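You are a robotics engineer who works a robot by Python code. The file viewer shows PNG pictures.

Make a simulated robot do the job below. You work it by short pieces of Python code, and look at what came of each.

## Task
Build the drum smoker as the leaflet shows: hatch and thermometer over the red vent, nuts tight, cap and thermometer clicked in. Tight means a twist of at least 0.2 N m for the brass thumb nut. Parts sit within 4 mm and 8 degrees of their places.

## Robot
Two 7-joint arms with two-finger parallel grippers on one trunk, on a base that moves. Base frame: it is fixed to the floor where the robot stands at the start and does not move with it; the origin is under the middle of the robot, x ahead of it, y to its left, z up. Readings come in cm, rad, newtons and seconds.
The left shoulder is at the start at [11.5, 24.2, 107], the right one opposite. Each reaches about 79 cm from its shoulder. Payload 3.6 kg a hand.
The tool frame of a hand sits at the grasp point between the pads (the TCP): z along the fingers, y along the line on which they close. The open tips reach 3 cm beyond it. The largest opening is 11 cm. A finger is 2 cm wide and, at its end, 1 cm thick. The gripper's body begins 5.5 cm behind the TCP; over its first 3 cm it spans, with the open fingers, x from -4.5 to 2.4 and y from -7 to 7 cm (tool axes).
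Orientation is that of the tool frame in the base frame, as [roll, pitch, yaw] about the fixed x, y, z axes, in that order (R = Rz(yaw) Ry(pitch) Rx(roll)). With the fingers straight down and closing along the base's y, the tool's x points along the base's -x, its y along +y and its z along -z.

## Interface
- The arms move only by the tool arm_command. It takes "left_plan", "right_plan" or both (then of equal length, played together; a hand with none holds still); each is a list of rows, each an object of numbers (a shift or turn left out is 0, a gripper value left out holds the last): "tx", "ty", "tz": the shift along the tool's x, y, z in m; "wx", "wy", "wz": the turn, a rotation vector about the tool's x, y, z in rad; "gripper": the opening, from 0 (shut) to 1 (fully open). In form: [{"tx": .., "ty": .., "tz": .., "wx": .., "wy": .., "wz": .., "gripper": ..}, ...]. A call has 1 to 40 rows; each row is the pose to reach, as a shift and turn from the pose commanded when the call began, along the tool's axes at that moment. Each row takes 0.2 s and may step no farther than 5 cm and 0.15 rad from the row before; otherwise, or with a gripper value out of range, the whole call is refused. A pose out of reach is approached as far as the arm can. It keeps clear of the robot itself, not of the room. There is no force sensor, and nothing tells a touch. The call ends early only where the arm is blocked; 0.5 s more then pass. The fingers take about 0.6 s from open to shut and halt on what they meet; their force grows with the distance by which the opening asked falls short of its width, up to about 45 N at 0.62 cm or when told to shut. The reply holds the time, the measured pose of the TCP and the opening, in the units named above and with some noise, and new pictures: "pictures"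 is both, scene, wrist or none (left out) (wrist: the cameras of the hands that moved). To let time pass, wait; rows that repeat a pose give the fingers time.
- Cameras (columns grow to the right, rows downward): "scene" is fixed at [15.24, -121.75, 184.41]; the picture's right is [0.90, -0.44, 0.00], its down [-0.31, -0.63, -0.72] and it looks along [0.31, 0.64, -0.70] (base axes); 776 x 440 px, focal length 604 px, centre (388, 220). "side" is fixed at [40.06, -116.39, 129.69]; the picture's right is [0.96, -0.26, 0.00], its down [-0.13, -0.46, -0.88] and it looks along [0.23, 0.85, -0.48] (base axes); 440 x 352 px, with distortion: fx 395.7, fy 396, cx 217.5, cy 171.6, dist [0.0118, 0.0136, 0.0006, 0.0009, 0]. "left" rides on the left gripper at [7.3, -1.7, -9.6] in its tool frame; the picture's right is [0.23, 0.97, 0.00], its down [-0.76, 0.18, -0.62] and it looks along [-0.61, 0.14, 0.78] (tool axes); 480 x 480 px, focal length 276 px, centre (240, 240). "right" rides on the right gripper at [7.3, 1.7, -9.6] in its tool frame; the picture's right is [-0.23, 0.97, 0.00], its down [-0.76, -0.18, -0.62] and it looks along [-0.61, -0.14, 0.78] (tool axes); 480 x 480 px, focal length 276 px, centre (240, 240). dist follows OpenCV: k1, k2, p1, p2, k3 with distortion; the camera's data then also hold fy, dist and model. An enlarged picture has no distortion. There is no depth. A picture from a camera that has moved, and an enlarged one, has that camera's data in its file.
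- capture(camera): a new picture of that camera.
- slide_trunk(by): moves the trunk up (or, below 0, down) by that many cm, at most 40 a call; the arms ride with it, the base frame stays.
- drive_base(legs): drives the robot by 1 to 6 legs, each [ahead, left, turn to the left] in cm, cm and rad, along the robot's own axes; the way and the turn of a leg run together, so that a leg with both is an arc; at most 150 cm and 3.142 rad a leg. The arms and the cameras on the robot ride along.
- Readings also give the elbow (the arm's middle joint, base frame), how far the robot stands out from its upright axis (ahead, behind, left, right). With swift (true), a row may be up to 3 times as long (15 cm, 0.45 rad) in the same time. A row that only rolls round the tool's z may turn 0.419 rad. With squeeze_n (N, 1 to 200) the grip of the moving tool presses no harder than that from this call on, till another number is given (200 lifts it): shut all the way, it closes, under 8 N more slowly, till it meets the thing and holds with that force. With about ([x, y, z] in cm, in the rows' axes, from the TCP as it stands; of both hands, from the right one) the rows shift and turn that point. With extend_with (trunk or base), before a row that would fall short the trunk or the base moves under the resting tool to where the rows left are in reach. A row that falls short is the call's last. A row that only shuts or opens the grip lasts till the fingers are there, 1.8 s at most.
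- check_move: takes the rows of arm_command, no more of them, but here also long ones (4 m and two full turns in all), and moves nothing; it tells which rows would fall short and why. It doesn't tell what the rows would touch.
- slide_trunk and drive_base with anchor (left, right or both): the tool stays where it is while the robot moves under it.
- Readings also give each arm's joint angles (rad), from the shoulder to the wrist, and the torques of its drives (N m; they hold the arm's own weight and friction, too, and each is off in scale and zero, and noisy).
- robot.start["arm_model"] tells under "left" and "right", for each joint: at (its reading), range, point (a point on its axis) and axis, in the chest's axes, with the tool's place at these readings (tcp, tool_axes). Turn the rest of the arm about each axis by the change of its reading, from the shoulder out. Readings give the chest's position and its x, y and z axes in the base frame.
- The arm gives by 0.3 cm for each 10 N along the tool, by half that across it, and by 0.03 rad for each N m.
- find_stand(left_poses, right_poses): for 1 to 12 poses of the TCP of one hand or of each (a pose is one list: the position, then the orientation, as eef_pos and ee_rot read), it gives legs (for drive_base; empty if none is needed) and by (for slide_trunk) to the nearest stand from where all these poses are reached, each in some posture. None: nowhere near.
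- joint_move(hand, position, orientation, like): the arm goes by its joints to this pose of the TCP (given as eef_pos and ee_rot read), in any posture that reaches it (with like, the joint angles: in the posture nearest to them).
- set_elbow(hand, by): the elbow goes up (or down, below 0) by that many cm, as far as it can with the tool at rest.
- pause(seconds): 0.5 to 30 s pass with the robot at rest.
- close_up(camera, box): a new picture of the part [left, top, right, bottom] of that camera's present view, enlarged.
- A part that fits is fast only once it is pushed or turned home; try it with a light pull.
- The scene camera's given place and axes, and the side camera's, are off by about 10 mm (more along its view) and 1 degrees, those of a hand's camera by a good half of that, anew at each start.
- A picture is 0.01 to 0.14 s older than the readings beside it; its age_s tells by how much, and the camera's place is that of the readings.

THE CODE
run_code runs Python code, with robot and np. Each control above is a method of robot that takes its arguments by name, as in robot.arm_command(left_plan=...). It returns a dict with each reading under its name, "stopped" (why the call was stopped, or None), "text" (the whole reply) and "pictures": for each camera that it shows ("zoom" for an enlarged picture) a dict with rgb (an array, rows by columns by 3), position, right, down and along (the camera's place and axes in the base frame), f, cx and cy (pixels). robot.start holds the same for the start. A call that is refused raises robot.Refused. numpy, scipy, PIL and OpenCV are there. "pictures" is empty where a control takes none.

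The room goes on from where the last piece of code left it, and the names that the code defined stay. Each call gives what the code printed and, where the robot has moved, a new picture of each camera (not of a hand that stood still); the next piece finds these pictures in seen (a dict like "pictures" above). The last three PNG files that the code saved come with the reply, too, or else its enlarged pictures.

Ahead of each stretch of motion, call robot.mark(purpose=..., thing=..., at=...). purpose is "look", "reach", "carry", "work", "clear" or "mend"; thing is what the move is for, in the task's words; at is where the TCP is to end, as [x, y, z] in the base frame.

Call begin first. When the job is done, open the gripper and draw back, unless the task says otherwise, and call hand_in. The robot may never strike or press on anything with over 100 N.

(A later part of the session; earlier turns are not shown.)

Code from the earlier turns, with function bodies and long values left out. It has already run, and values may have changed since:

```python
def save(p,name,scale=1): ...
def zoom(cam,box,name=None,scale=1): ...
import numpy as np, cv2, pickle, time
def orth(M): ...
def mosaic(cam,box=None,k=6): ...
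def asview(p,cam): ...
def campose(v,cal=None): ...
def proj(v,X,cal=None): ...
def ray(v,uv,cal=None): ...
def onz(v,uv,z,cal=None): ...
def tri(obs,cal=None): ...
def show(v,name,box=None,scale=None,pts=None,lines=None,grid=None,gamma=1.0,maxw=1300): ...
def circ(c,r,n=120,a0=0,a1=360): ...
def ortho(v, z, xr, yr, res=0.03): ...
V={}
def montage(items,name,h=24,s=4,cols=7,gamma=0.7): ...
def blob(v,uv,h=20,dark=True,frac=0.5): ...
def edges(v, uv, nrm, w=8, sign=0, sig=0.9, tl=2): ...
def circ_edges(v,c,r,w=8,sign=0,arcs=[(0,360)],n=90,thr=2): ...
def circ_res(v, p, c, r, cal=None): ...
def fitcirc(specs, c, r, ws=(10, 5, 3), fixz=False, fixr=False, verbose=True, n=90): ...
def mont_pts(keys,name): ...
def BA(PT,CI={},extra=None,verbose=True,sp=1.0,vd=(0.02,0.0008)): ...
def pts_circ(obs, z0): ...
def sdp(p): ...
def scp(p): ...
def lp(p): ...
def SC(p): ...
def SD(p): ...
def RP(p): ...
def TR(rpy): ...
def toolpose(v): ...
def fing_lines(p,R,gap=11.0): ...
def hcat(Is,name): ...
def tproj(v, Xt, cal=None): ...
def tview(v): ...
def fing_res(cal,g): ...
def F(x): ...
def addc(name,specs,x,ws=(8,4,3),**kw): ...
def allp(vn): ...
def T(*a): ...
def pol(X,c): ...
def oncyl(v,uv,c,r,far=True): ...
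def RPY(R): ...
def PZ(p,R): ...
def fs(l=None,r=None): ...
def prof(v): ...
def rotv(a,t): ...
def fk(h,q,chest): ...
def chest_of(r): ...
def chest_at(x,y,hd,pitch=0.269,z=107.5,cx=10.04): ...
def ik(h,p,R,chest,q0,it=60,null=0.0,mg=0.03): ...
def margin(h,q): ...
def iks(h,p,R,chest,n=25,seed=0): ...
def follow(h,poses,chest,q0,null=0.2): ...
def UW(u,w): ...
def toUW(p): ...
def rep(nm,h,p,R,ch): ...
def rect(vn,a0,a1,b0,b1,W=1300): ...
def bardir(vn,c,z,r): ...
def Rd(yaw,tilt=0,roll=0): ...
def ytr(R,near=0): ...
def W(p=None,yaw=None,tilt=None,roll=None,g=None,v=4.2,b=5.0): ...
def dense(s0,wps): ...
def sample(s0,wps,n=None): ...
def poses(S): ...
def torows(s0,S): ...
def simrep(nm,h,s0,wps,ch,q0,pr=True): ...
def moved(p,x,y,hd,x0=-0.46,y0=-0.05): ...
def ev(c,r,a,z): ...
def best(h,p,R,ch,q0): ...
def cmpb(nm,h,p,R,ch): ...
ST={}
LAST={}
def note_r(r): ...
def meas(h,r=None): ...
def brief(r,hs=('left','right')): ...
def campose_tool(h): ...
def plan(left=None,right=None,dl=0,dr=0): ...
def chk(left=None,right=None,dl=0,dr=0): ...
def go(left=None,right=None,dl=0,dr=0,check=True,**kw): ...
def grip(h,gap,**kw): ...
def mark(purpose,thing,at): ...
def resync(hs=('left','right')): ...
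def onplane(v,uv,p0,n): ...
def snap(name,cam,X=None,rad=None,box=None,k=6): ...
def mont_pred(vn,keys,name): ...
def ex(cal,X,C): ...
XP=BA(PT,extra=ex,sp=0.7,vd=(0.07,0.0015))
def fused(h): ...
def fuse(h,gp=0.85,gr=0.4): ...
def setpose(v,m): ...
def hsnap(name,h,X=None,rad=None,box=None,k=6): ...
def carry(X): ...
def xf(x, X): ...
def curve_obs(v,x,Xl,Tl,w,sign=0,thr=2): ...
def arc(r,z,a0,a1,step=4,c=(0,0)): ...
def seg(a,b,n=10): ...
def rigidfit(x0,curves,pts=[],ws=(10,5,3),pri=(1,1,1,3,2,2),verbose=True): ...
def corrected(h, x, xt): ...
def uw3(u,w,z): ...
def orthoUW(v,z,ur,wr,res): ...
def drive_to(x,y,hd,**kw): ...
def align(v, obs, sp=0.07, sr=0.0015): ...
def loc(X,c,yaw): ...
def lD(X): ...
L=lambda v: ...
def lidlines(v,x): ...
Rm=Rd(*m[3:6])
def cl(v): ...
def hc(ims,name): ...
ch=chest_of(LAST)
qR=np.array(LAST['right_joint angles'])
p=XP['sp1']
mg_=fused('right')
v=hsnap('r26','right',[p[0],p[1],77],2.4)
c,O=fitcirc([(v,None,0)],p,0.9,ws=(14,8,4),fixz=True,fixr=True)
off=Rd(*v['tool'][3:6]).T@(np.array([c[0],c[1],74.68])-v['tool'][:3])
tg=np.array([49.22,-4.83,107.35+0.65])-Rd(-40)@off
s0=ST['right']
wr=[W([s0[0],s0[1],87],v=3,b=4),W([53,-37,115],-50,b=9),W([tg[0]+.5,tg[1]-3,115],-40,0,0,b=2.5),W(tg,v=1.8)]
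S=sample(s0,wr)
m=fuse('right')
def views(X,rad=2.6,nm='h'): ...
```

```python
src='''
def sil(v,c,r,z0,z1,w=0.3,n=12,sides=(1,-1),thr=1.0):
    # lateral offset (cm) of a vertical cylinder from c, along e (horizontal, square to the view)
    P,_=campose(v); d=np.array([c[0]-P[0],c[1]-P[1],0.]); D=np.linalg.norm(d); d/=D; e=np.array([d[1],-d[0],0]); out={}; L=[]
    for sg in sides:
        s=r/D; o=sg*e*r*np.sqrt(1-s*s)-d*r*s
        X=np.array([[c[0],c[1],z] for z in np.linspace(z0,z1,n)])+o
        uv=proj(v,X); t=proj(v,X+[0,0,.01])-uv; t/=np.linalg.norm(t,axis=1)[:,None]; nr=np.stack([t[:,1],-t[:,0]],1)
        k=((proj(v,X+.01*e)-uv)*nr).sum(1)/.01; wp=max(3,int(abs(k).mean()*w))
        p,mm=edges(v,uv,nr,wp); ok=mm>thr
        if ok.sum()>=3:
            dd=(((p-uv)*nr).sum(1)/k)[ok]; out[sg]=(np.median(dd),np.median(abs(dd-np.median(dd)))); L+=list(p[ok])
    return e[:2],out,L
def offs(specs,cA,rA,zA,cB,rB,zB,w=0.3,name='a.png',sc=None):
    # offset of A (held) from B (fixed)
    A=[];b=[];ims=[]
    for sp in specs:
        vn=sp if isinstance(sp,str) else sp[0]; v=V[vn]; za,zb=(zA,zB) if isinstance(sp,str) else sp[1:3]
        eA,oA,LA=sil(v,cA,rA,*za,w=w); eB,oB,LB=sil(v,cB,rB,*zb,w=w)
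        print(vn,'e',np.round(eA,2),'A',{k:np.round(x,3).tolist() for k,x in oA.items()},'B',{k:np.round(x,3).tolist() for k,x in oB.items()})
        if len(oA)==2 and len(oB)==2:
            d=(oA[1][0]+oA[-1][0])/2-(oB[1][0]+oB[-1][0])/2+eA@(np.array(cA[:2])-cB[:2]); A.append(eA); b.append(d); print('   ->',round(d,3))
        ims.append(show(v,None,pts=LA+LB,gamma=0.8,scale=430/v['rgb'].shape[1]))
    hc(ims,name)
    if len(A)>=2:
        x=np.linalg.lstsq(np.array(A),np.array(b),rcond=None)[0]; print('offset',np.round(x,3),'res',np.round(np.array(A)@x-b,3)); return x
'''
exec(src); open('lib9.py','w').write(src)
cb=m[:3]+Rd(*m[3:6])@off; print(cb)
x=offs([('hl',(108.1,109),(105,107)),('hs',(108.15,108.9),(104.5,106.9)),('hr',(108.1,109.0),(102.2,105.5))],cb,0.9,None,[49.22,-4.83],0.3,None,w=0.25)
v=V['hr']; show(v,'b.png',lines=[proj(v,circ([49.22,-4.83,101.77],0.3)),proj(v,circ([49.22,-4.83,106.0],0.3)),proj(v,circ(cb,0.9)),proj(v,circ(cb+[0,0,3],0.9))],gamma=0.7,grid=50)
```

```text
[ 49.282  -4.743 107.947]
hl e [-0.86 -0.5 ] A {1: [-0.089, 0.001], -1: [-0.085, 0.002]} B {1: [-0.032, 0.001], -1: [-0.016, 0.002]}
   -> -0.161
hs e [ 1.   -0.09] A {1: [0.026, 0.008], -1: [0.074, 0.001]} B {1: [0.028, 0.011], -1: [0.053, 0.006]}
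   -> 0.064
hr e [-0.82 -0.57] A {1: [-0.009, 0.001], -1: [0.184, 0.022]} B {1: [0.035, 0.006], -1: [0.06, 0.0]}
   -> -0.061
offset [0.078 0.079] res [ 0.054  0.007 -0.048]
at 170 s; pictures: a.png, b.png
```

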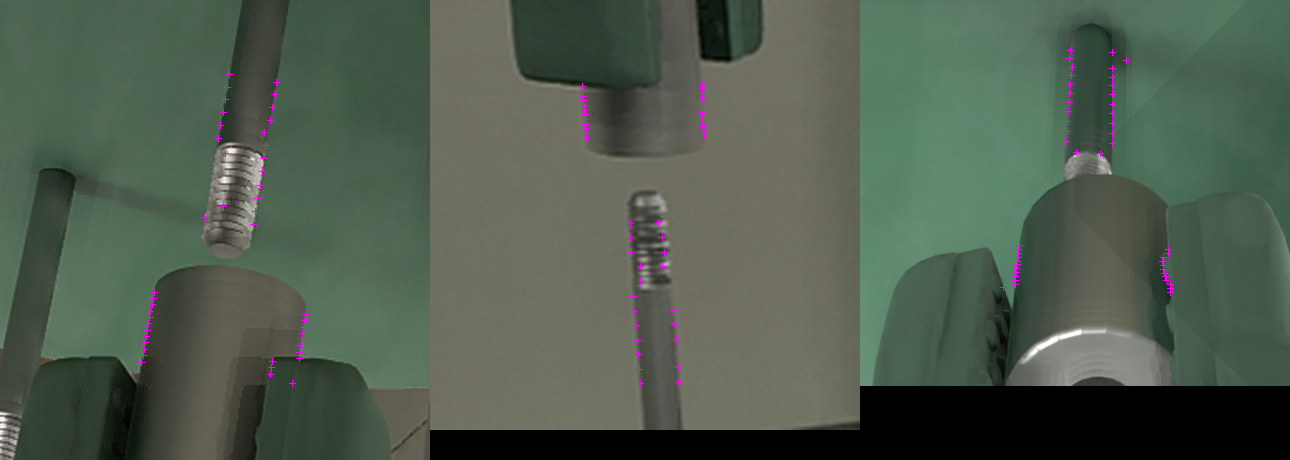

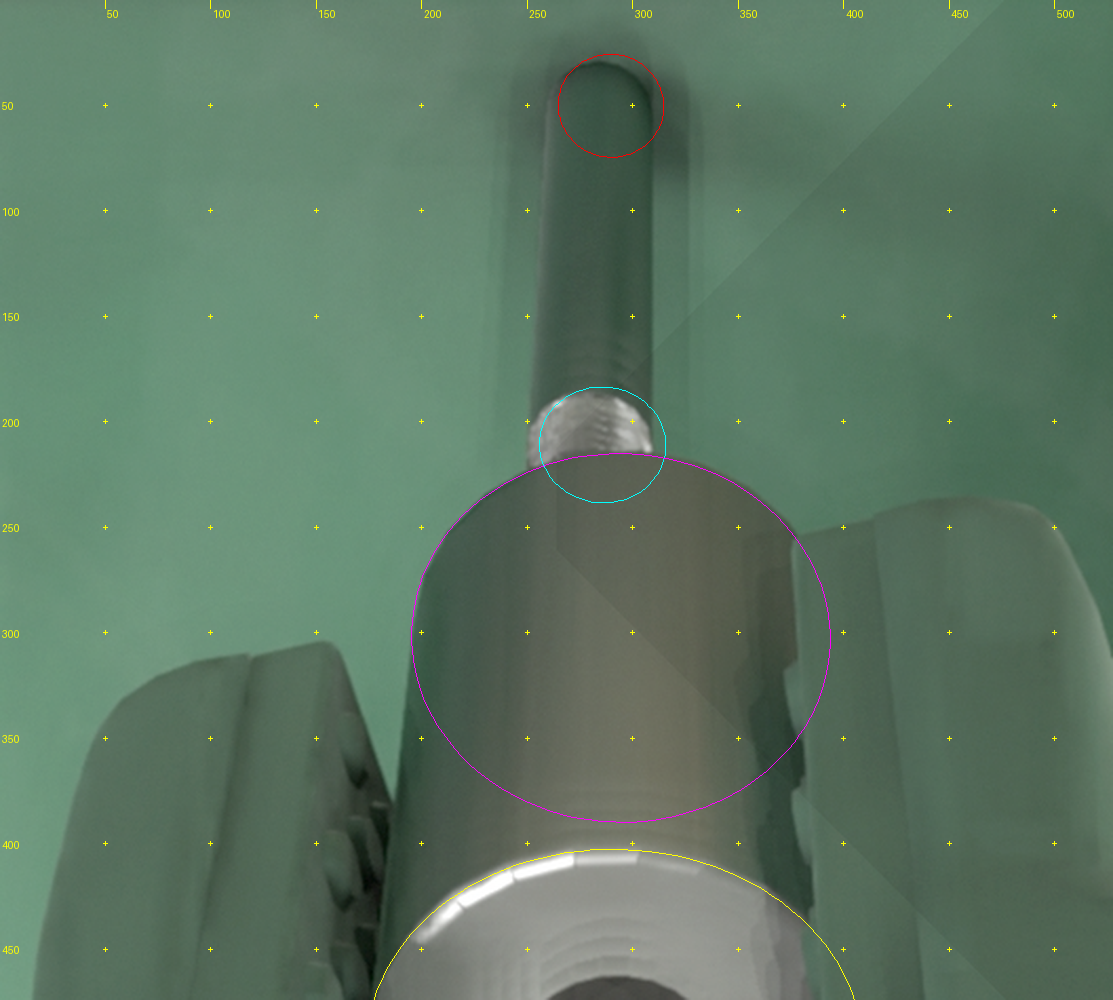

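```python
def insert(h,dx,z_in,z_end,lead=0.35,tol=0.22,v1=0.35,v2=1.3):
    s=ST[h][:3].copy(); x,y=s[0]+dx[0],s[1]+dx[1]
    go(**{h:[W([x,y,s[2]-lead],v=v1,b=0.1),W([x,y,z_in],v=v1)]}); m=fused(h); print('entered',np.round(m,2),'lag',round(m[2]-z_in,2))
    if m[2]-z_in>tol: print('CAUGHT'); return False
    if z_end is not None:
        go(**{h:[W([x,y,z_end+0.8],v=v2,b=0.3),W([x,y,z_end],v=0.5)]}); m=fused(h); print('seated',np.round(m,2),'lag',round(m[2]-z_end,2))
    return True
insert('right',(-0.08,-0.17),107.35+4.235-0.55,101.77+4.235-0.12)
views([49.22,-4.83,104],3.4)
hc([show(V[k],None,lines=[proj(V[k],circ([49.22,-4.85,101.77],.9))],gamma=0.75,scale=430/V[k]['rgb'].shape[1]) for k in ('hl','hs','hr')],'a.png')
```

```text
4 rows
t 171.3 stopped None base [10.58, -14.57, 0.274] chest [15.5, -13.49, 119.51] [0.1355, 0.0377, 0.9901] trunk [-31.1, 45.2]
  right meas [ 49.2   -4.95 111.04 -40.08   0.06  -0.09   1.65] cmd [ 49.21  -4.9  111.04 -40.07   0.06  -0.04   0.  ] 
     q [1.78, 0.229, -1.295, 1.808, -2.293, 2.327, -1.424] tq [14.32, 0.57, 5.99, 0.62, -0.16, -0.06, -0.04] elb [54.71, -32.39, 122.33]
  !! right joints allow a turn about the tool's z of [4.712, -1.745]
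entered [ 49.2   -4.96 110.99 -40.1    0.12  -0.11] lag -0.05
6 rows
t 172.7 stopped None base [10.58, -14.57, 0.274] chest [15.49, -13.49, 119.51] [0.1354, 0.0376, 0.9901] trunk [-31.1, 45.2]
  right meas [ 49.07  -4.95 105.87 -40.2    0.06  -0.21   1.65] cmd [ 49.21  -4.9  105.88 -40.07   0.06  -0.04   0.  ] 
     q [1.677, 0.243, -1.349, 1.855, -2.344, 2.239, -1.361] tq [14.92, 0.39, 6.27, 1.34, -0.19, -0.1, -0.03] elb [54.96, -32.55, 118.92]
  !! right joints allow a turn about the tool's z of [4.712, -1.745]
seated [ 49.1   -4.97 105.85 -40.18   0.08  -0.2 ] lag -0.03
at 173 s; pictures: scene, right, side, a.png
```

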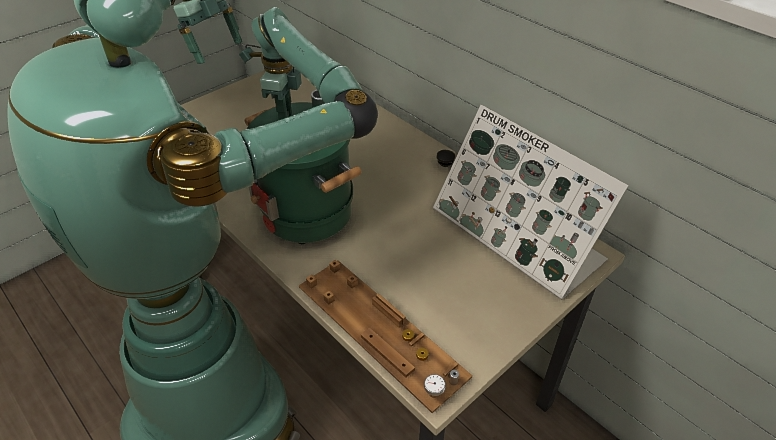

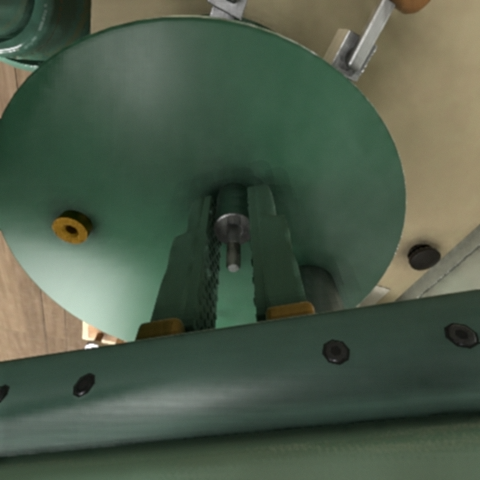

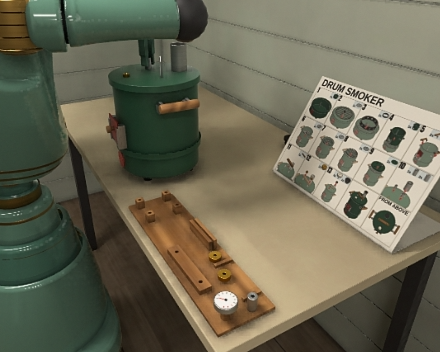

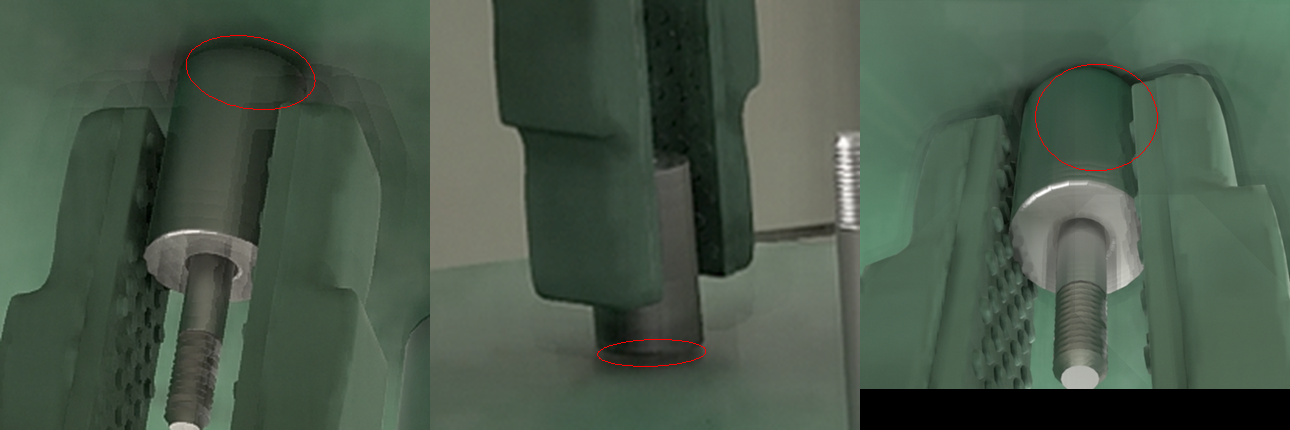

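```python
s0=ST['right'].copy(); s0[6]=2.9
p=XP['sp2']+[-0.02,0.03,0]; tg=[p[0]+0.02,p[1],79.3]
wr=[W([s0[0],s0[1],114.5],v=3,b=2.5),W([55,-39,112.5],b=9),W([tg[0],tg[1],88],-41,0,0,b=4),W(tg,v=2.0)]
S=sample(s0,wr); print(np.round(S[:9,[0,1,2]],1).tolist())
mark('clear','spacer',[s0[0],s0[1],114.5])
grip('right',2.9)
mark('reach','spacer',tg)
go(right=wr); m=fuse('right')
v=hsnap('r27','right',[p[0],p[1],77],3.2)
c,O=fitcirc([(v,None,0)],p,0.9,ws=(20,10,4),fixz=True,fixr=True); print('tool',Rd(*v['tool'][3:6]).T@(c[:3]-v['tool'][:3]))
show(v,'a.png',lines=[proj(v,circ(c[:3],0.9)),proj(v,circ(c[:3],0.35)),proj(v,circ([c[0],c[1],74.68],0.9))],grid=100,maxw=800)
```

```text
[[49.2, -4.9, 106.5], [49.2, -4.9, 108.1], [49.2, -4.9, 110.7], [49.3, -5.3, 113.6], [49.7, -8.0, 114.3], [50.3, -11.6, 114.1], [51.0, -15.7, 113.9], [51.7, -19.8, 113.6], [52.4, -24.0, 113.4]]
t 173.3 stopped None base [10.58, -14.57, 0.274] chest [15.49, -13.49, 119.51] [0.1355, 0.0377, 0.9901] trunk [-31.1, 45.2]
  right meas [ 49.17  -5.03 105.88 -40.2   -0.06  -0.21   2.87] cmd [ 49.21  -4.9  105.88 -40.07   0.06  -0.04   2.9 ] 
     q [1.676, 0.246, -1.349, 1.857, -2.344, 2.239, -1.361] tq [14.47, -0.36, 6.36, 0.77, -0.12, 0.0, -0.09] elb [54.91, -32.61, 118.62]
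  !! right joints allow a turn about the tool's z of [4.712, -1.745]
27 rows
t 179.2 stopped None base [10.58, -14.57, 0.274] chest [15.26, -13.46, 119.93] [0.1315, 0.0364, 0.9907] trunk [-31.1, 45.2]
  right meas [ 58.56 -69.7   79.31 -41.06  -0.17   0.02   2.87] cmd [ 58.7  -69.62  79.3  -41.     0.     0.     2.9 ] 
     q [1.337, 1.471, -1.96, 1.197, -1.546, 1.005, -2.8] tq [6.35, 6.06, 4.11, -0.82, -0.17, 0.14, -0.01] elb [36.97, -64.64, 116.55]
  !! right joints allow a turn about the tool's z of [5.76, -0.175]
right fused [ 58.52 -69.74  79.28 -41.1   -0.14  -0.05] diff [-0.18 -0.12 -0.02 -0.1  -0.14 -0.05]
circle [ 58.56  -69.632  77.718   0.9  ] [(81, 0.7)]
tool [0.04  0.106 1.562]
at 179 s; pictures: scene, right, side, a.png
```

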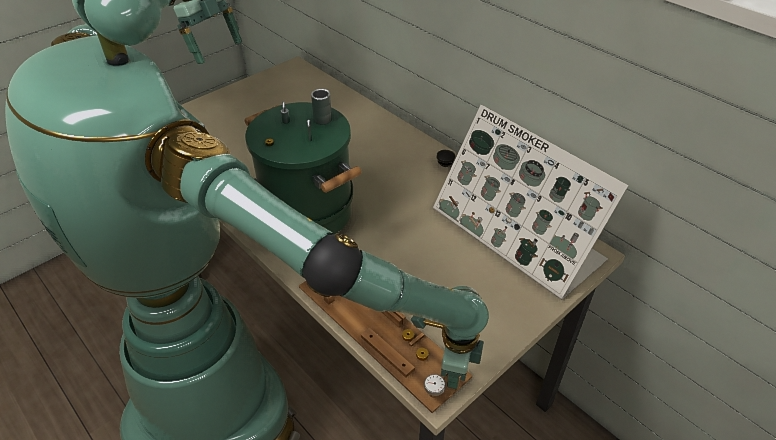

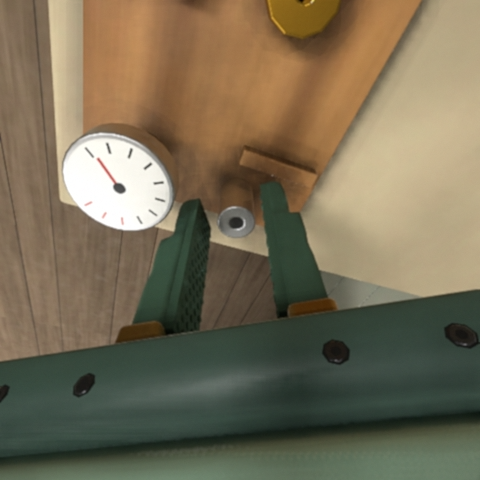

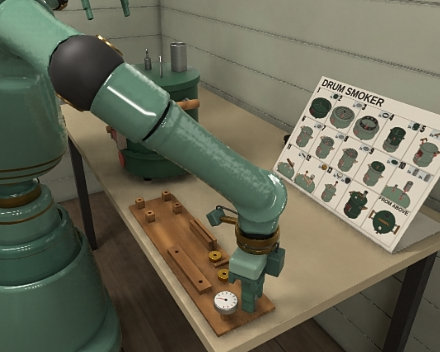

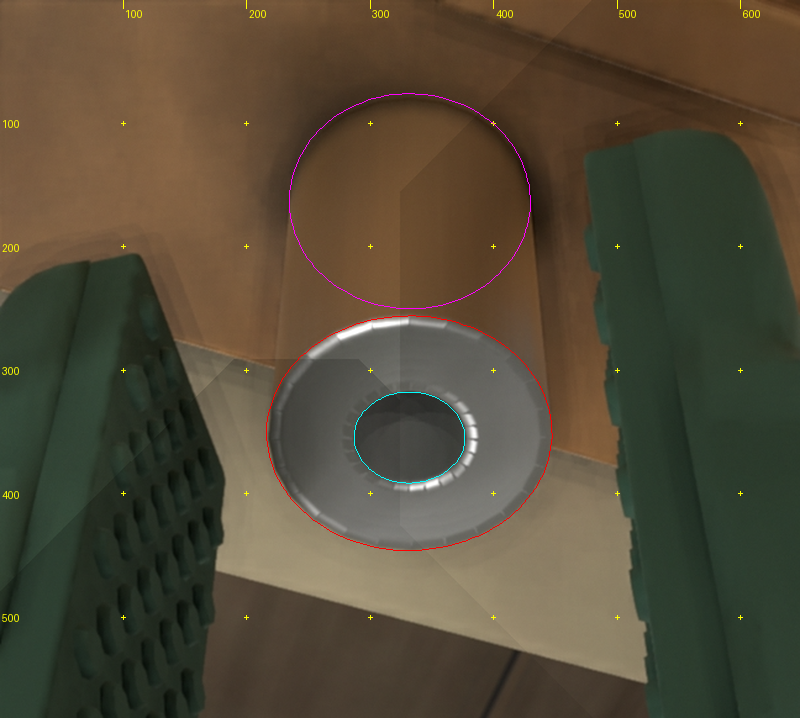

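```python
hsnap('r28','right',box=[50,100,190,240])
grip('right',0); mg_=fused('right')
v=hsnap('r29','right',[p[0],p[1],77],2.4)
c,O=fitcirc([(v,None,0)],[58.52,-69.72,77.718],0.9,ws=(14,8,4),fixz=True,fixr=True)
off=Rd(*v['tool'][3:6]).T@(np.array([c[0],c[1],74.68])-v['tool'][:3]); print('bottom in tool',off)
sR=np.array([51.60,-14.60,107.35])
tg=sR+[0,0,0.6]-Rd(-41)@off; print(tg)
s0=ST['right']
wr=[W([s0[0],s0[1],87],v=3,b=4),W([54,-39,114.5],b=9),W([tg[0]+.3,tg[1]-3,114.7],-41,0,0,b=2.5),W(tg,v=1.8)]
mark('carry','spacer',[tg[0],tg[1],106.3])
go(right=wr); m=fuse('right')
views(sR-[0,0,.5],3.0)
cb=m[:3]+Rd(*m[3:6])@off; print(cb)
x=offs([('hl',(cb[2]+.15,cb[2]+1.1),(105.2,107)),('hs',(cb[2]+.15,cb[2]+1.1),(104.5,106.9))],cb,0.9,None,sR,0.3,None,w=0.25)
v=V['hr']; show(v,'b.png',lines=[proj(v,circ([*sR[:2],104.77],0.3)),proj(v,circ([*sR[:2],106.0],0.3)),proj(v,circ(cb,0.9)),proj(v,circ(cb+[0,0,3],0.9)),proj(v,circ([*sR[:2],101.77],0.3))],gamma=0.7,grid=50)
```

```text
t 179.7 stopped None base [10.58, -14.57, 0.274] chest [15.28, -13.45, 119.92] [0.1317, 0.0364, 0.9906] trunk [-31.1, 45.2]
  right meas [ 58.71 -69.58  79.44 -41.06  -0.17   0.02   1.58] cmd [ 58.55 -69.72  79.28 -41.04  -0.06  -0.02   0.  ] 
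     q [1.337, 1.47, -1.958, 1.197, -1.548, 1.007, -2.796] tq [6.94, 5.69, 3.76, -0.46, -0.05, 0.04, -0.05] elb [36.78, -64.61, 116.43]
  !! right joints allow a turn about the tool's z of [5.76, -0.175]
circle [ 58.565 -69.602  77.718   0.9  ] [(56, 1.66)]
bottom in tool [ 0.042 -0.054  4.656]
[ 51.667 -14.587 112.606]
22 rows
t 184.8 stopped None base [10.58, -14.57, 0.274] chest [15.29, -13.43, 119.93] [0.1317, 0.0366, 0.9906] trunk [-31.1, 45.2]
  right meas [ 51.74 -14.42 112.69 -41.06  -0.17   0.02   1.58] cmd [ 51.67 -14.59 112.61 -41.     0.     0.     0.  ] 
     q [1.763, 0.534, -1.229, 1.997, -2.281, 2.41, -1.569] tq [14.09, 0.5, 5.63, -0.18, -0.08, 0.0, -0.1] elb [54.43, -42.0, 122.05]
  !! right joints allow a turn about the tool's z of [4.887, -1.571]
right fused [ 51.77 -14.48 112.67 -41.07  -0.14  -0.  ] diff [ 0.11  0.1   0.06 -0.07 -0.14 -0.  ]
[ 51.697 -14.49  108.013]
hl e [-0.9  -0.44] A {1: [0.064, 0.002], -1: [0.051, 0.001]} B {1: [0.049, 0.006], -1: [0.057, 0.003]}
   -> -0.131
hs e [ 0.99 -0.12] A {1: [0.075, 0.128], -1: [0.047, 0.003]} B {1: [0.006, 0.007], -1: [0.029, 0.014]}
   -> 0.127
offset [0.131 0.03 ] res [-0.  0.]
at 185 s; pictures: scene, right, side, a.png, b.png
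```

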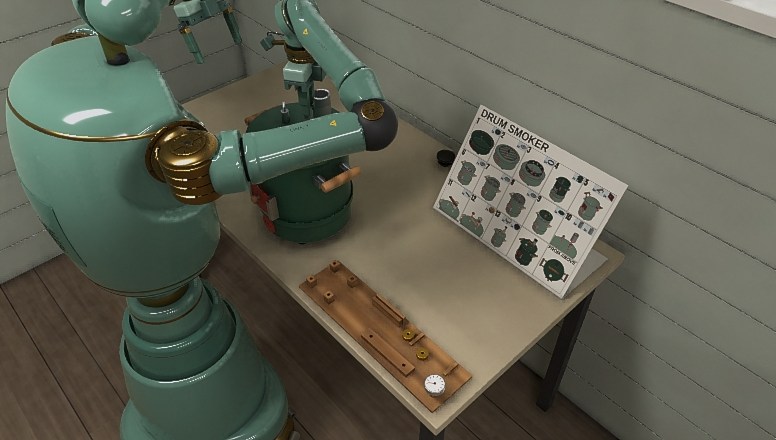

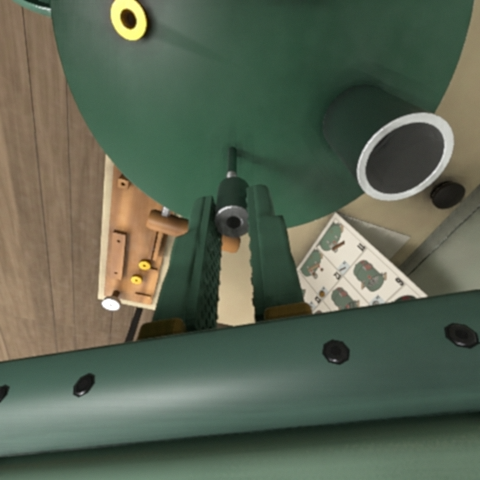

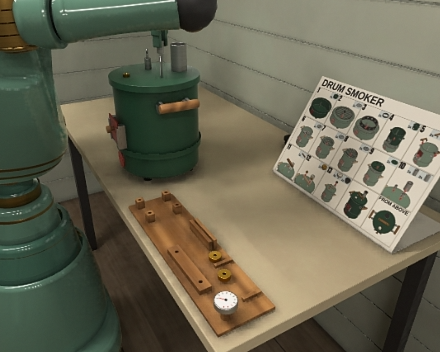

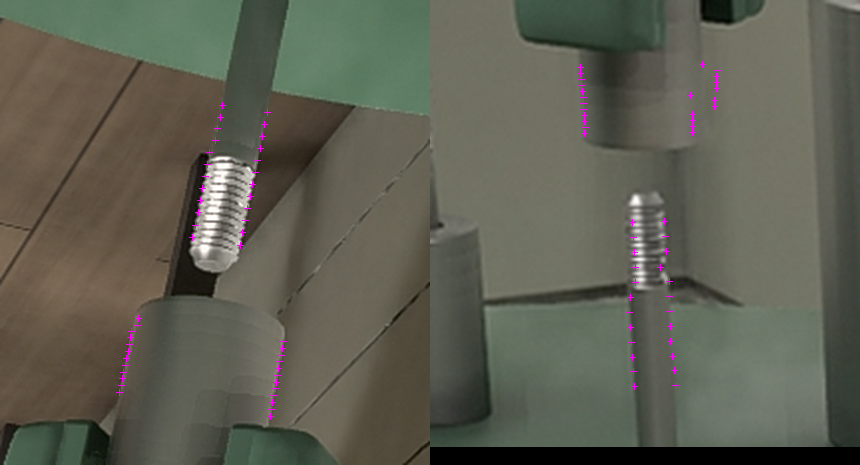

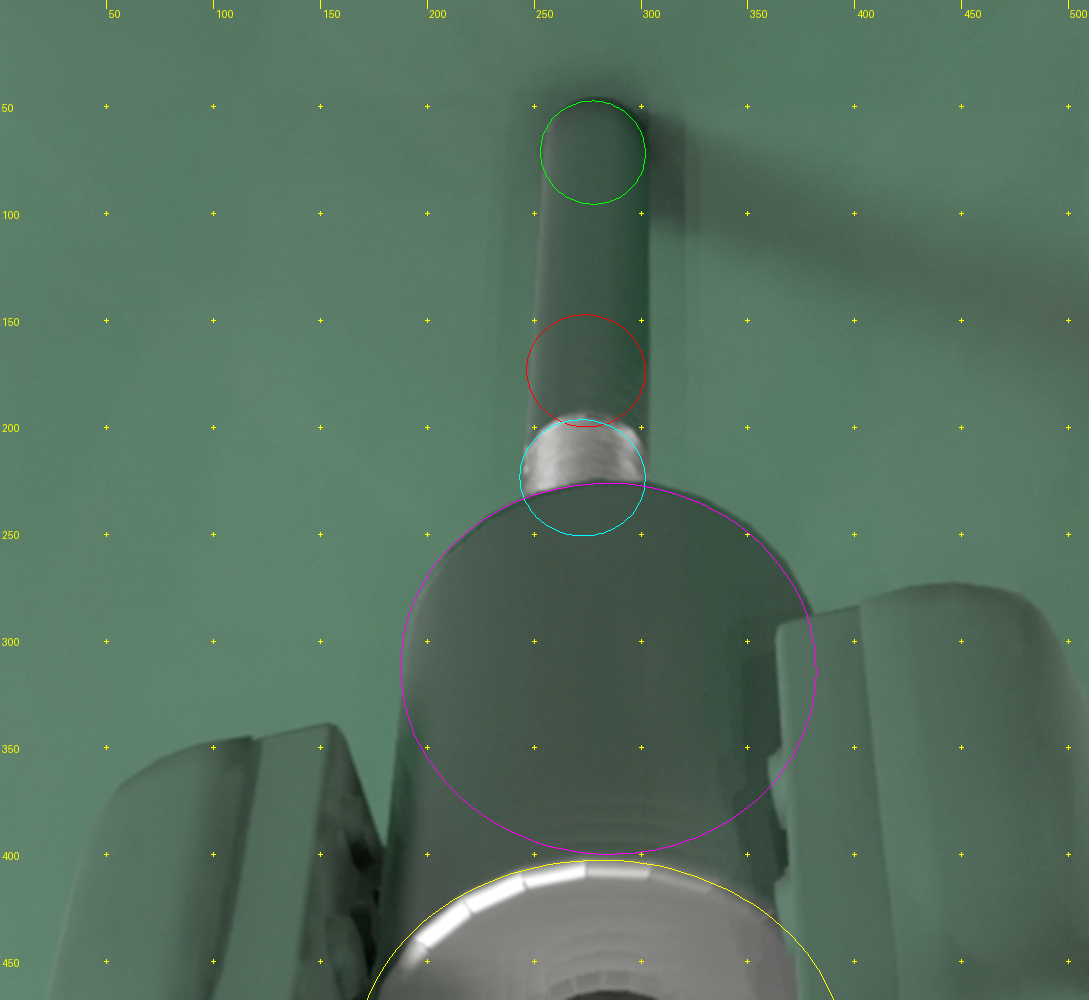

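```python
def insert(h,dx,z_in,z_end,lead=0.35,tol=0.22,v1=0.35,v2=1.3,drift=(0.015,0)):
    s=ST[h][:3].copy(); x,y=s[0]+dx[0],s[1]+dx[1]
    go(**{h:[W([x,y,s[2]-lead],v=v1,b=0.1),W([x,y,z_in],v=v1)]}); m=fused(h); print('entered',np.round(m,2),'lag',round(m[2]-z_in,2))
    if m[2]-z_in>tol: print('CAUGHT'); return False
    if z_end is not None:
        x+=drift[0]*(z_in-z_end); y+=drift[1]*(z_in-z_end)
        go(**{h:[W([x,y,z_end+0.8],v=v2,b=0.3),W([x,y,z_end],v=0.5)]}); m=fused(h); print('seated',np.round(m,2),'lag',round(m[2]-z_end,2))
    return True
insert('right',(-0.09,-0.08),107.35+4.656-0.6,101.77+4.656-0.18)
views([*sR[:2],104],3.4)
hc([show(V[k],None,lines=[proj(V[k],circ([*sR[:2],101.77],.9))],gamma=0.75,scale=430/V[k]['rgb'].shape[1]) for k in ('hl','hs','hr')],'a.png')
```

```text
4 rows
t 185.9 stopped None base [10.58, -14.57, 0.274] chest [15.29, -13.43, 119.93] [0.1318, 0.0366, 0.9906] trunk [-31.1, 45.2]
  right meas [ 51.42 -14.65 111.37 -40.94  -0.29   0.15   1.58] cmd [ 51.67 -14.58 111.41 -41.03  -0.06  -0.     0.  ] 
     q [1.731, 0.545, -1.234, 2.023, -2.293, 2.388, -1.546] tq [13.75, 0.29, 5.48, -0.16, 0.02, 0.14, -0.13] elb [54.27, -42.13, 121.44]
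  !! right joints allow a turn about the tool's z of [4.887, -1.571]
entered [ 51.53 -14.62 111.33 -41.02  -0.18   0.05] lag -0.07
6 rows
t 187.4 stopped None base [10.58, -14.57, 0.274] chest [15.43, -13.29, 119.92] [0.1325, 0.0368, 0.9905] trunk [-31.1, 45.2]
  right meas [ 51.54 -14.5  106.46 -41.12  -0.17   0.03   1.58] cmd [ 51.74 -14.58 106.25 -41.03  -0.06  -0.     0.  ] 
     q [1.613, 0.559, -1.264, 2.068, -2.372, 2.316, -1.501] tq [11.95, 0.18, 4.43, 1.32, 0.08, -0.02, -0.07] elb [54.39, -42.27, 117.96]
  !! right joints allow a turn about the tool's z of [4.887, -1.745]
seated [ 51.58 -14.61 106.41 -41.11  -0.14   0.1 ] lag 0.16
at 187 s; pictures: scene, right, side, a.png
```

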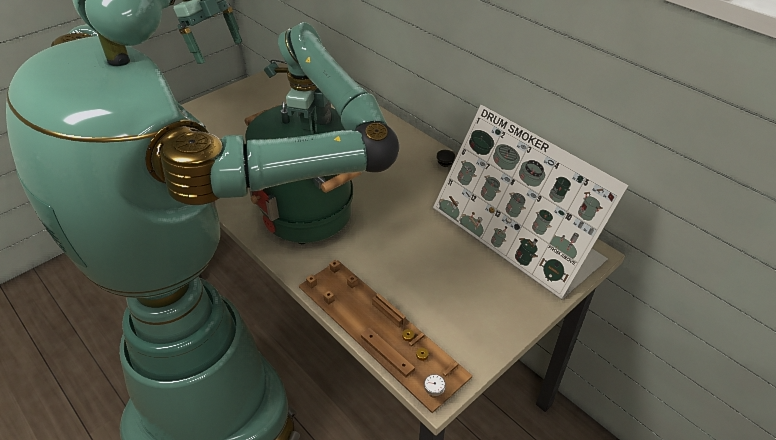

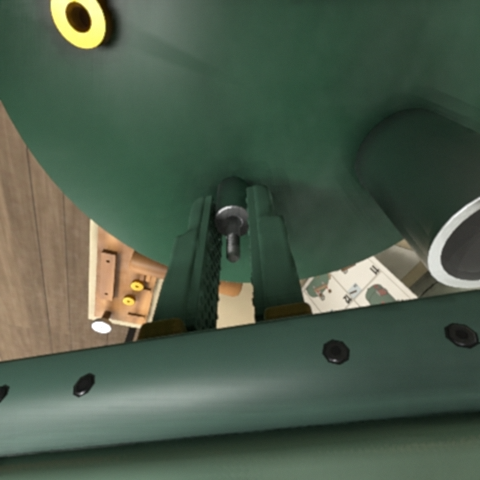

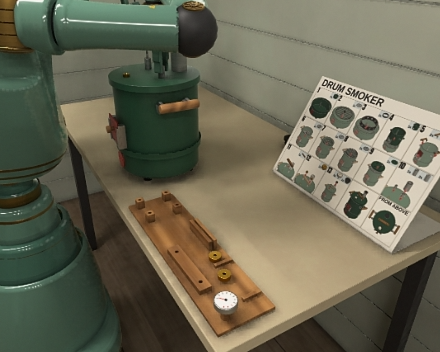

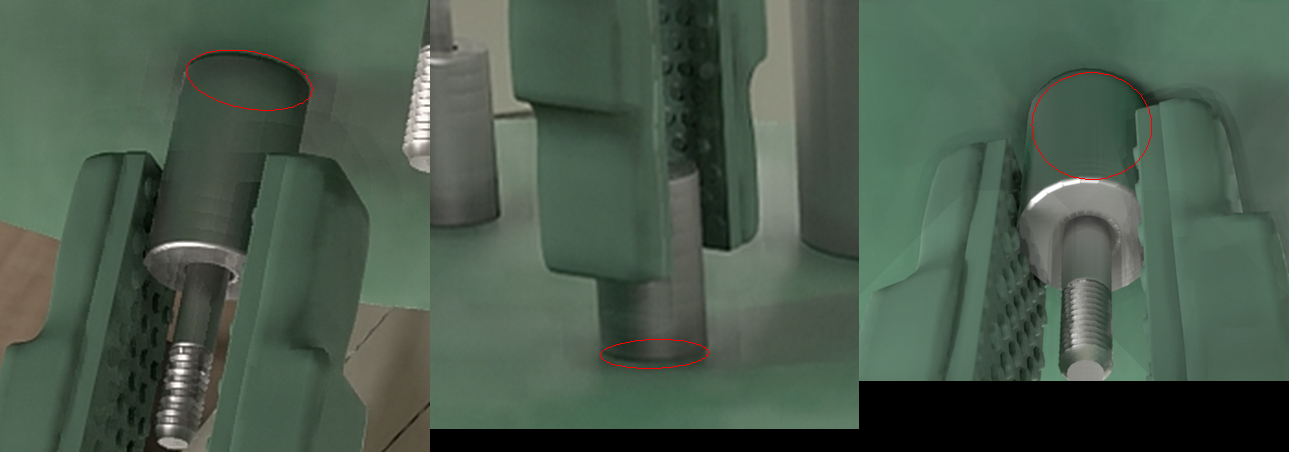

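```python
s0=ST['right'].copy(); s0[6]=3.0
b1=XP['bar1']+[-0.02,0.03,0]; b2=XP['bar2']+[-0.02,0.03,0]; p=(b1+b2)/2; yb=np.degrees(np.arctan2(*(b2-b1)[[1,0]])); print(p,yb)
tg=[p[0]+0.05,p[1],77.98]
wr=[W([s0[0],s0[1],113.5],v=3,b=2.5),W([52,-39,110.5],-52,b=9),W([tg[0],tg[1],87],yb,0,0,g=4.2,b=4),W(tg,v=2.0)]
S=sample(s0,wr); print(np.round(S[:,[0,1,2]],1).tolist())
mark('clear','spacer',[s0[0],s0[1],113.5])
grip('right',3.0)
mark('reach','wooden bar',tg)
go(right=wr); m=fuse('right')
v=hsnap('r30','right',box=[150,40,320,330])
show(v,'a.png',lines=[proj(v,circ(b1,0.35)),proj(v,circ(b2,0.35))],grid=100,maxw=800)
snap('sd20','side',p,7.5); show(V['sd20'],'b.png',maxw=800)
```

```text
[ 49.573 -57.437  75.918] -73.17291192203159
[[51.7, -14.6, 106.9], [51.7, -14.6, 108.5], [51.7, -14.6, 111.1], [51.8, -16.2, 113.2], [51.8, -19.3, 112.9], [51.8, -23.4, 112.4], [51.9, -27.5, 111.9], [51.9, -31.7, 111.3], [51.9, -35.7, 110.2], [51.7, -39.4, 108.2], [51.5, -42.6, 105.6], [51.2, -45.3, 102.4], [50.8, -47.9, 99.1], [50.5, -50.5, 95.8], [50.2, -53.1, 92.5], [49.9, -55.6, 89.3], [49.7, -57.0, 86.3], [49.6, -57.4, 83.8], [49.6, -57.4, 81.8], [49.6, -57.4, 79.8], [49.6, -57.4, 78.5], [49.6, -57.4, 78.0]]
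t 188.0 stopped None base [10.58, -14.57, 0.274] chest [15.45, -13.28, 119.91] [0.1327, 0.0368, 0.9905] trunk [-31.1, 45.2]
  right meas [ 51.67 -14.52 106.2  -41.12  -0.17   0.03   3.06] cmd [ 51.74 -14.58 106.25 -41.03  -0.06  -0.     3.  ] 
     q [1.611, 0.559, -1.265, 2.068, -2.374, 2.313, -1.499] tq [13.35, 0.0, 5.93, 0.41, -0.03, 0.06, -0.12] elb [54.06, -42.46, 117.67]
  !! right joints allow a turn about the tool's z of [4.887, -1.745]
22 rows
t 192.9 stopped None base [10.58, -14.57, 0.274] chest [15.25, -13.41, 119.98] [0.1312, 0.0363, 0.9907] trunk [-31.1, 45.2]
  right meas [ 49.58 -57.51  78.   -73.09   0.06  -0.21   4.15] cmd [ 49.62 -57.44  77.98 -73.17   0.     0.     4.2 ] 
     q [1.26, 1.634, -1.967, 1.862, -2.08, 0.89, -1.487] tq [3.53, 5.43, 3.43, 1.58, -0.2, -0.08, -0.08] elb [32.32, -66.55, 118.35]
  !! right joints allow a turn about the tool's z of [4.538, -1.396]
right fused [ 49.57 -57.62  77.93 -73.18   0.07  -0.11] diff [-0.05 -0.18 -0.05 -0.    0.07 -0.11]
at 193 s; pictures: scene, right, side, a.png, b.png
```

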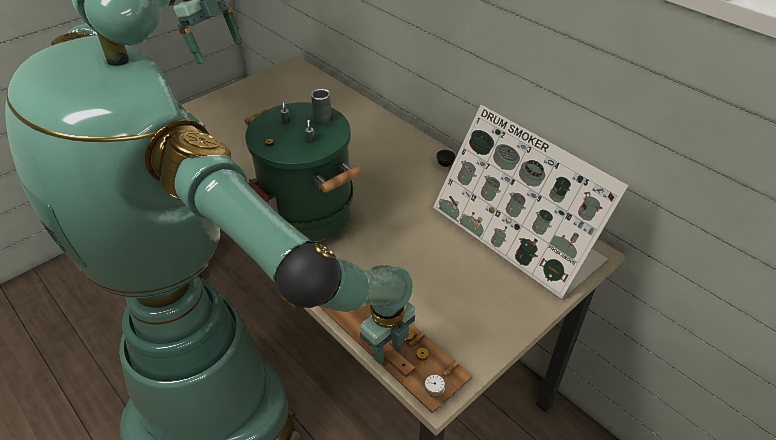

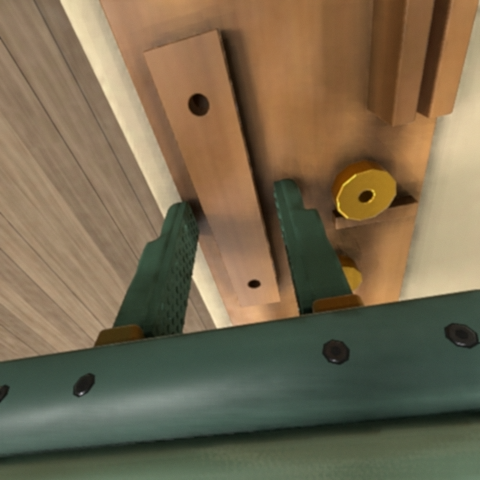

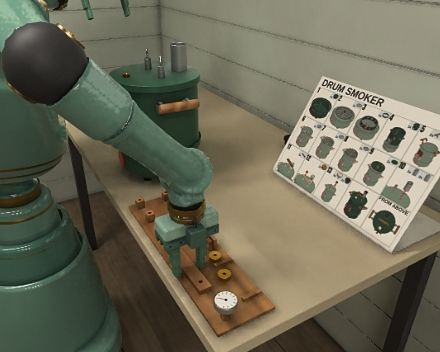

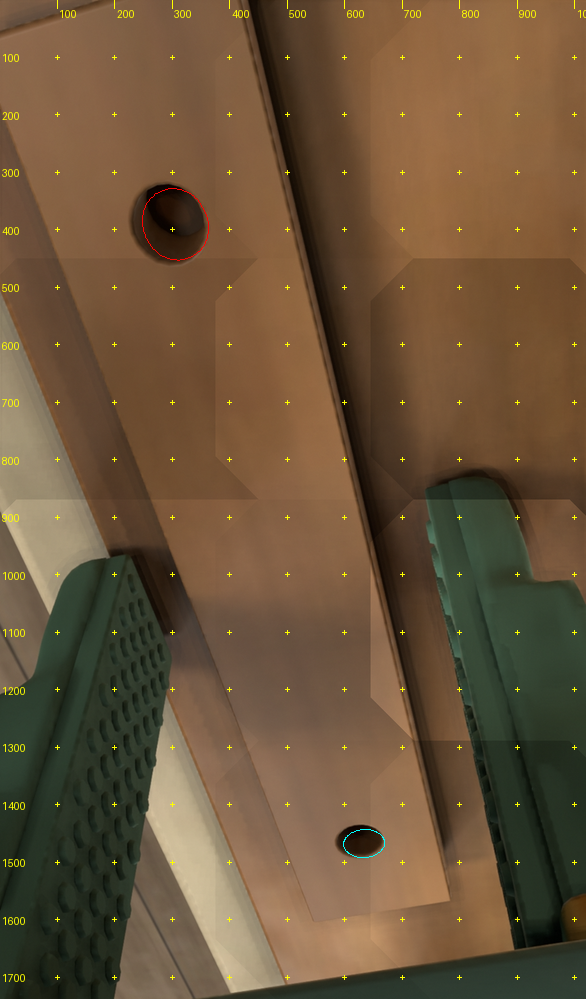

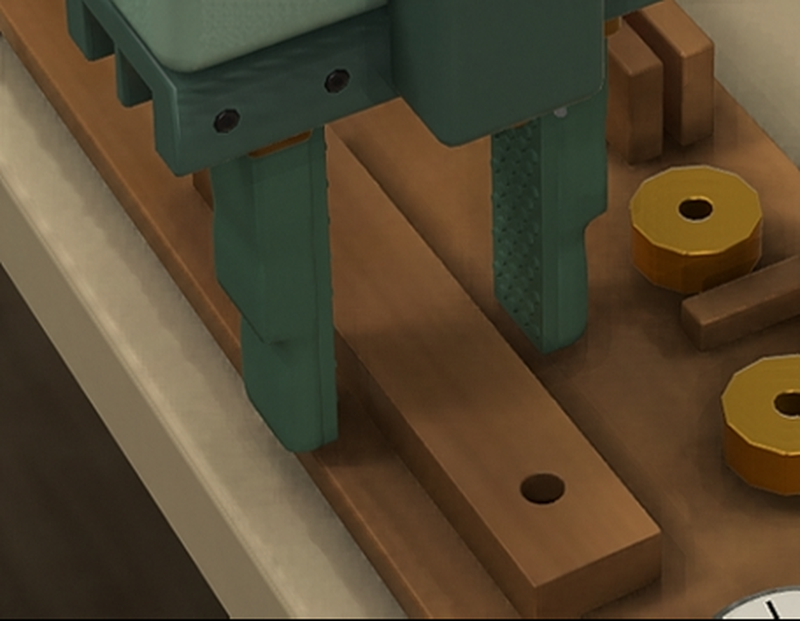

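```python
hsnap('r31','right',XP['nut1'],2.2)
grip('right',0); mg_=fused('right')
def holes(zt,g1,g2):
    out=[]
    for i,g in enumerate((g1,g2)):
        v=hsnap('bh%d'%i,'right',g,0.9); 
        c,O=fitcirc([(v,None,0)],g,0.39,ws=(16,8,4),fixz=True); out.append(Rd(*v['tool'][3:6]).T@(c[:3]-v['tool'][:3]))
    return np.array(out)
Hh=holes(75.918,b1,b2); print(Hh,np.linalg.norm(Hh[0]-Hh[1]))
sL=np.array([49.21,-4.87,107.35]); ys=np.degrees(np.arctan2(*(sR-sL)[[1,0]])); 
yh=np.degrees(np.arctan2(*(Rd(0)@(Hh[1]-Hh[0]))[[1,0]])); yw=ys-yh; print(ys,yh,yw)
tg=(sL+sR)/2+[0,0,0.6+1.24]-Rd(yw)@Hh.mean(0)-[0.04,0.08,0]; print(tg)
s0=ST['right']
wr=[W([s0[0],s0[1],87],v=3,b=4),W([51,-41,114.5],b=9),W([tg[0],tg[1]-3,114.7],yw,0,0,b=2.5),W(tg,v=1.8)]
S=sample(s0,wr); print(np.round(S[:,[0,1,2]],1).tolist()); chk(right=wr)
```

```text
t 193.4 stopped None base [10.58, -14.57, 0.274] chest [15.26, -13.41, 119.98] [0.1313, 0.0363, 0.9907] trunk [-31.1, 45.2]
  right meas [ 49.57 -57.51  77.97 -73.09   0.06  -0.21   2.44] cmd [ 49.58 -57.59  77.94 -73.17   0.03  -0.04   0.  ] 
     q [1.26, 1.634, -1.967, 1.862, -2.079, 0.89, -1.487] tq [4.88, 5.01, 3.96, 1.31, -0.09, -0.03, -0.09] elb [32.32, -66.55, 118.35]
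  !! right joints allow a turn about the tool's z of [4.538, -1.396]
circle [ 48.044 -52.68   75.917   0.396] [(81, 0.64)]
circle [ 50.943 -62.255  75.918   0.405] [(89, 0.46)]
[[ 5.169 -0.016  1.983]
 [-4.835 -0.012  1.995]] 10.004490324670734
-76.19954030195014 0.024578929861028463 -76.22411923181116
[ 50.419  -9.974 111.179]
[[49.6, -57.6, 78.6], [49.6, -57.6, 80.2], [49.6, -57.6, 82.8], [49.6, -57.3, 85.9], [49.7, -56.1, 89.4], [49.9, -54.0, 93.0], [50.1, -51.8, 96.6], [50.3, -49.7, 100.1], [50.4, -47.5, 103.7], [50.6, -45.3, 107.3], [50.8, -42.7, 110.5], [50.9, -39.3, 112.9], [50.9, -35.3, 114.3], [50.8, -31.1, 114.6], [50.7, -27.0, 114.6], [50.6, -22.8, 114.6], [50.5, -18.7, 114.7], [50.5, -15.3, 114.7], [50.4, -12.7, 114.0], [50.4, -11.2, 112.6], [50.4, -10.3, 111.6], [50.4, -10.0, 111.2]]
22 rows: every row is in reach
at 193 s; pictures: scene, right, side, 1257_zoom.png, 1262_zoom.png, 1265_zoom.png
```

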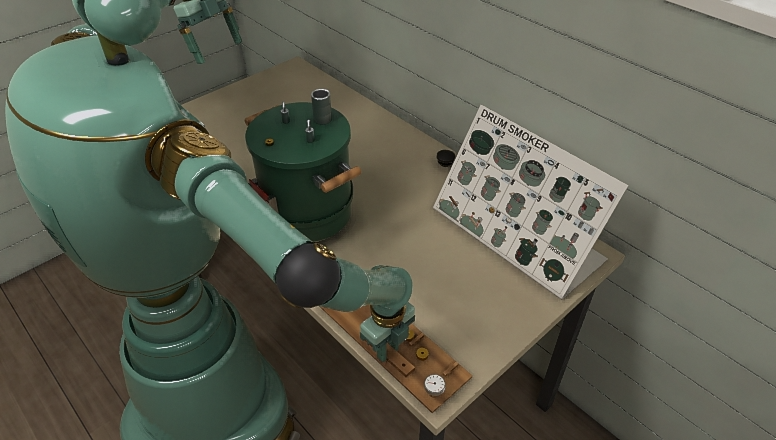

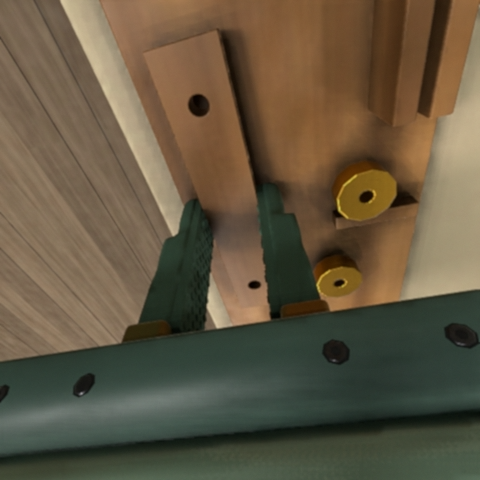

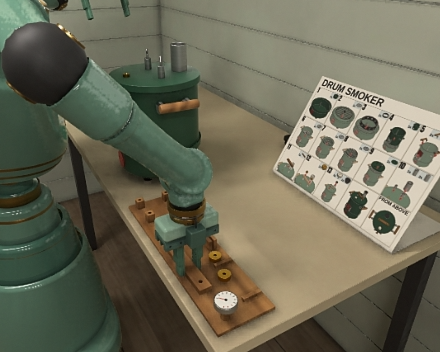

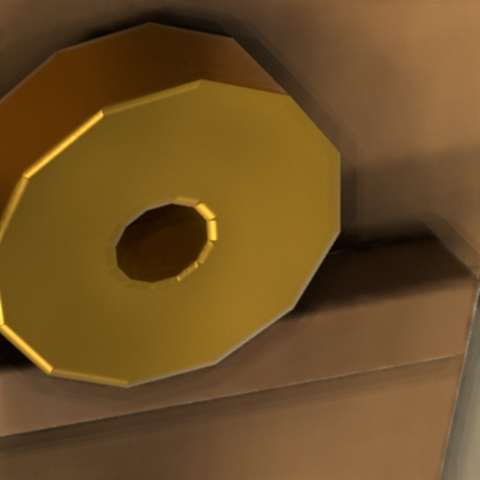

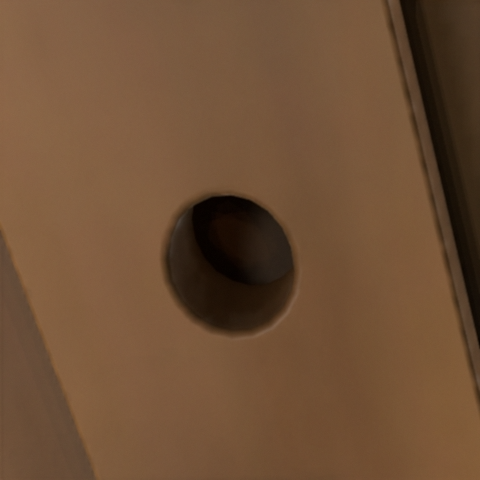

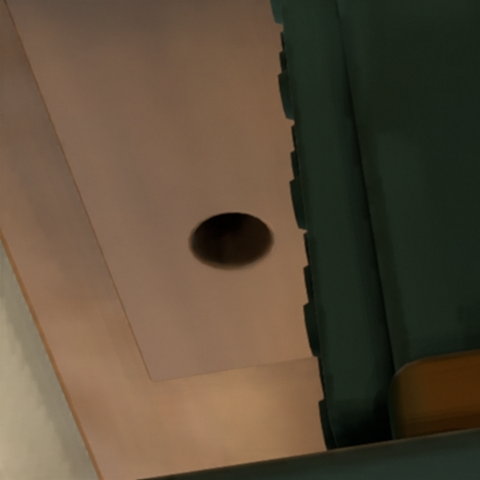

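```python
hsnap('r32','right',XP['nut2'],2.2)
mark('carry','wooden bar',[tg[0],tg[1],108.0])
go(right=wr); m=fuse('right')
C0=(sL+sR)/2
hsnap('hl','left',[sL,sR],2.5); snap('hs','side',[sL,sR],3); hsnap('hr','right',[sL-[0,0,1]],2.0); hsnap('hr2','right',[sR-[0,0,1]],2.0)
Rm=Rd(*m[3:6]); Ht=m[:3]+Hh@Rm.T; print(Ht, Ht-[sL,sR])
def barl(v):
    o=[]
    for z in (0,1.24):
        c=Hh.mean(0); o.append(proj(v,m[:3]+(c+np.array([[7,1.25,z],[7,-1.25,z],[-7,-1.25,z],[-7,1.25,z],[7,1.25,z]]))@Rm.T))
    for hh in Ht: o+= [proj(v,circ(hh,.4)),proj(v,circ(hh-[0,0,1.24],.4))]
    for s in (sL,sR): o+=[proj(v,circ(s,.2)),proj(v,circ([s[0],s[1],104.77],.9))]
    return o
show(V['hl'],'a.png',lines=barl(V['hl']),gamma=.8,grid=50); show(V['hs'],'b.png',lines=barl(V['hs']),gamma=.8,grid=50,maxw=900)
hc([show(V[k],None,lines=barl(V[k]),gamma=.7,grid=50,scale=640/V[k]['rgb'].shape[1]) for k in ('hr','hr2')],'c.png')
```

```text
22 rows
t 198.2 stopped None base [10.58, -14.57, 0.274] chest [15.28, -13.55, 119.87] [0.1322, 0.0367, 0.9905] trunk [-31.1, 45.2]
  right meas [ 50.33  -9.79 111.2  -76.24   0.11  -0.03   2.44] cmd [ 50.42  -9.97 111.18 -76.22   0.     0.     0.  ] 
     q [1.726, 0.38, -1.239, 1.932, -2.346, 2.407, -0.876] tq [14.16, -0.04, 6.0, 0.6, -0.13, -0.09, -0.07] elb [54.95, -36.89, 121.02]
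  !! right joints allow a turn about the tool's z of [4.189, -2.269]
right fused [ 50.35  -9.88 111.24 -76.26   0.2   -0.02] diff [-0.07  0.09  0.06 -0.03  0.2  -0.02]
Traceback (most recent call last):
  File "code100", line 5, in <module>
    hsnap('hl','left',[sL,sR],2.5); snap('hs','side',[sL,sR],3); hsnap('hr','right',[sL-[0,0,1]],2.0); hsnap('hr2','right',[sR-[0,0,1]],2.0)
    ~~~~~^^^^^^^^^^^^^^^^^^^^^^^^^
IndexError: only integers, slices (`:`), ellipsis (`...`), numpy.newaxis (`None`) and integer or boolean arrays are valid indices
at 198 s; pictures: scene, right, side, 1270_zoom.png
```

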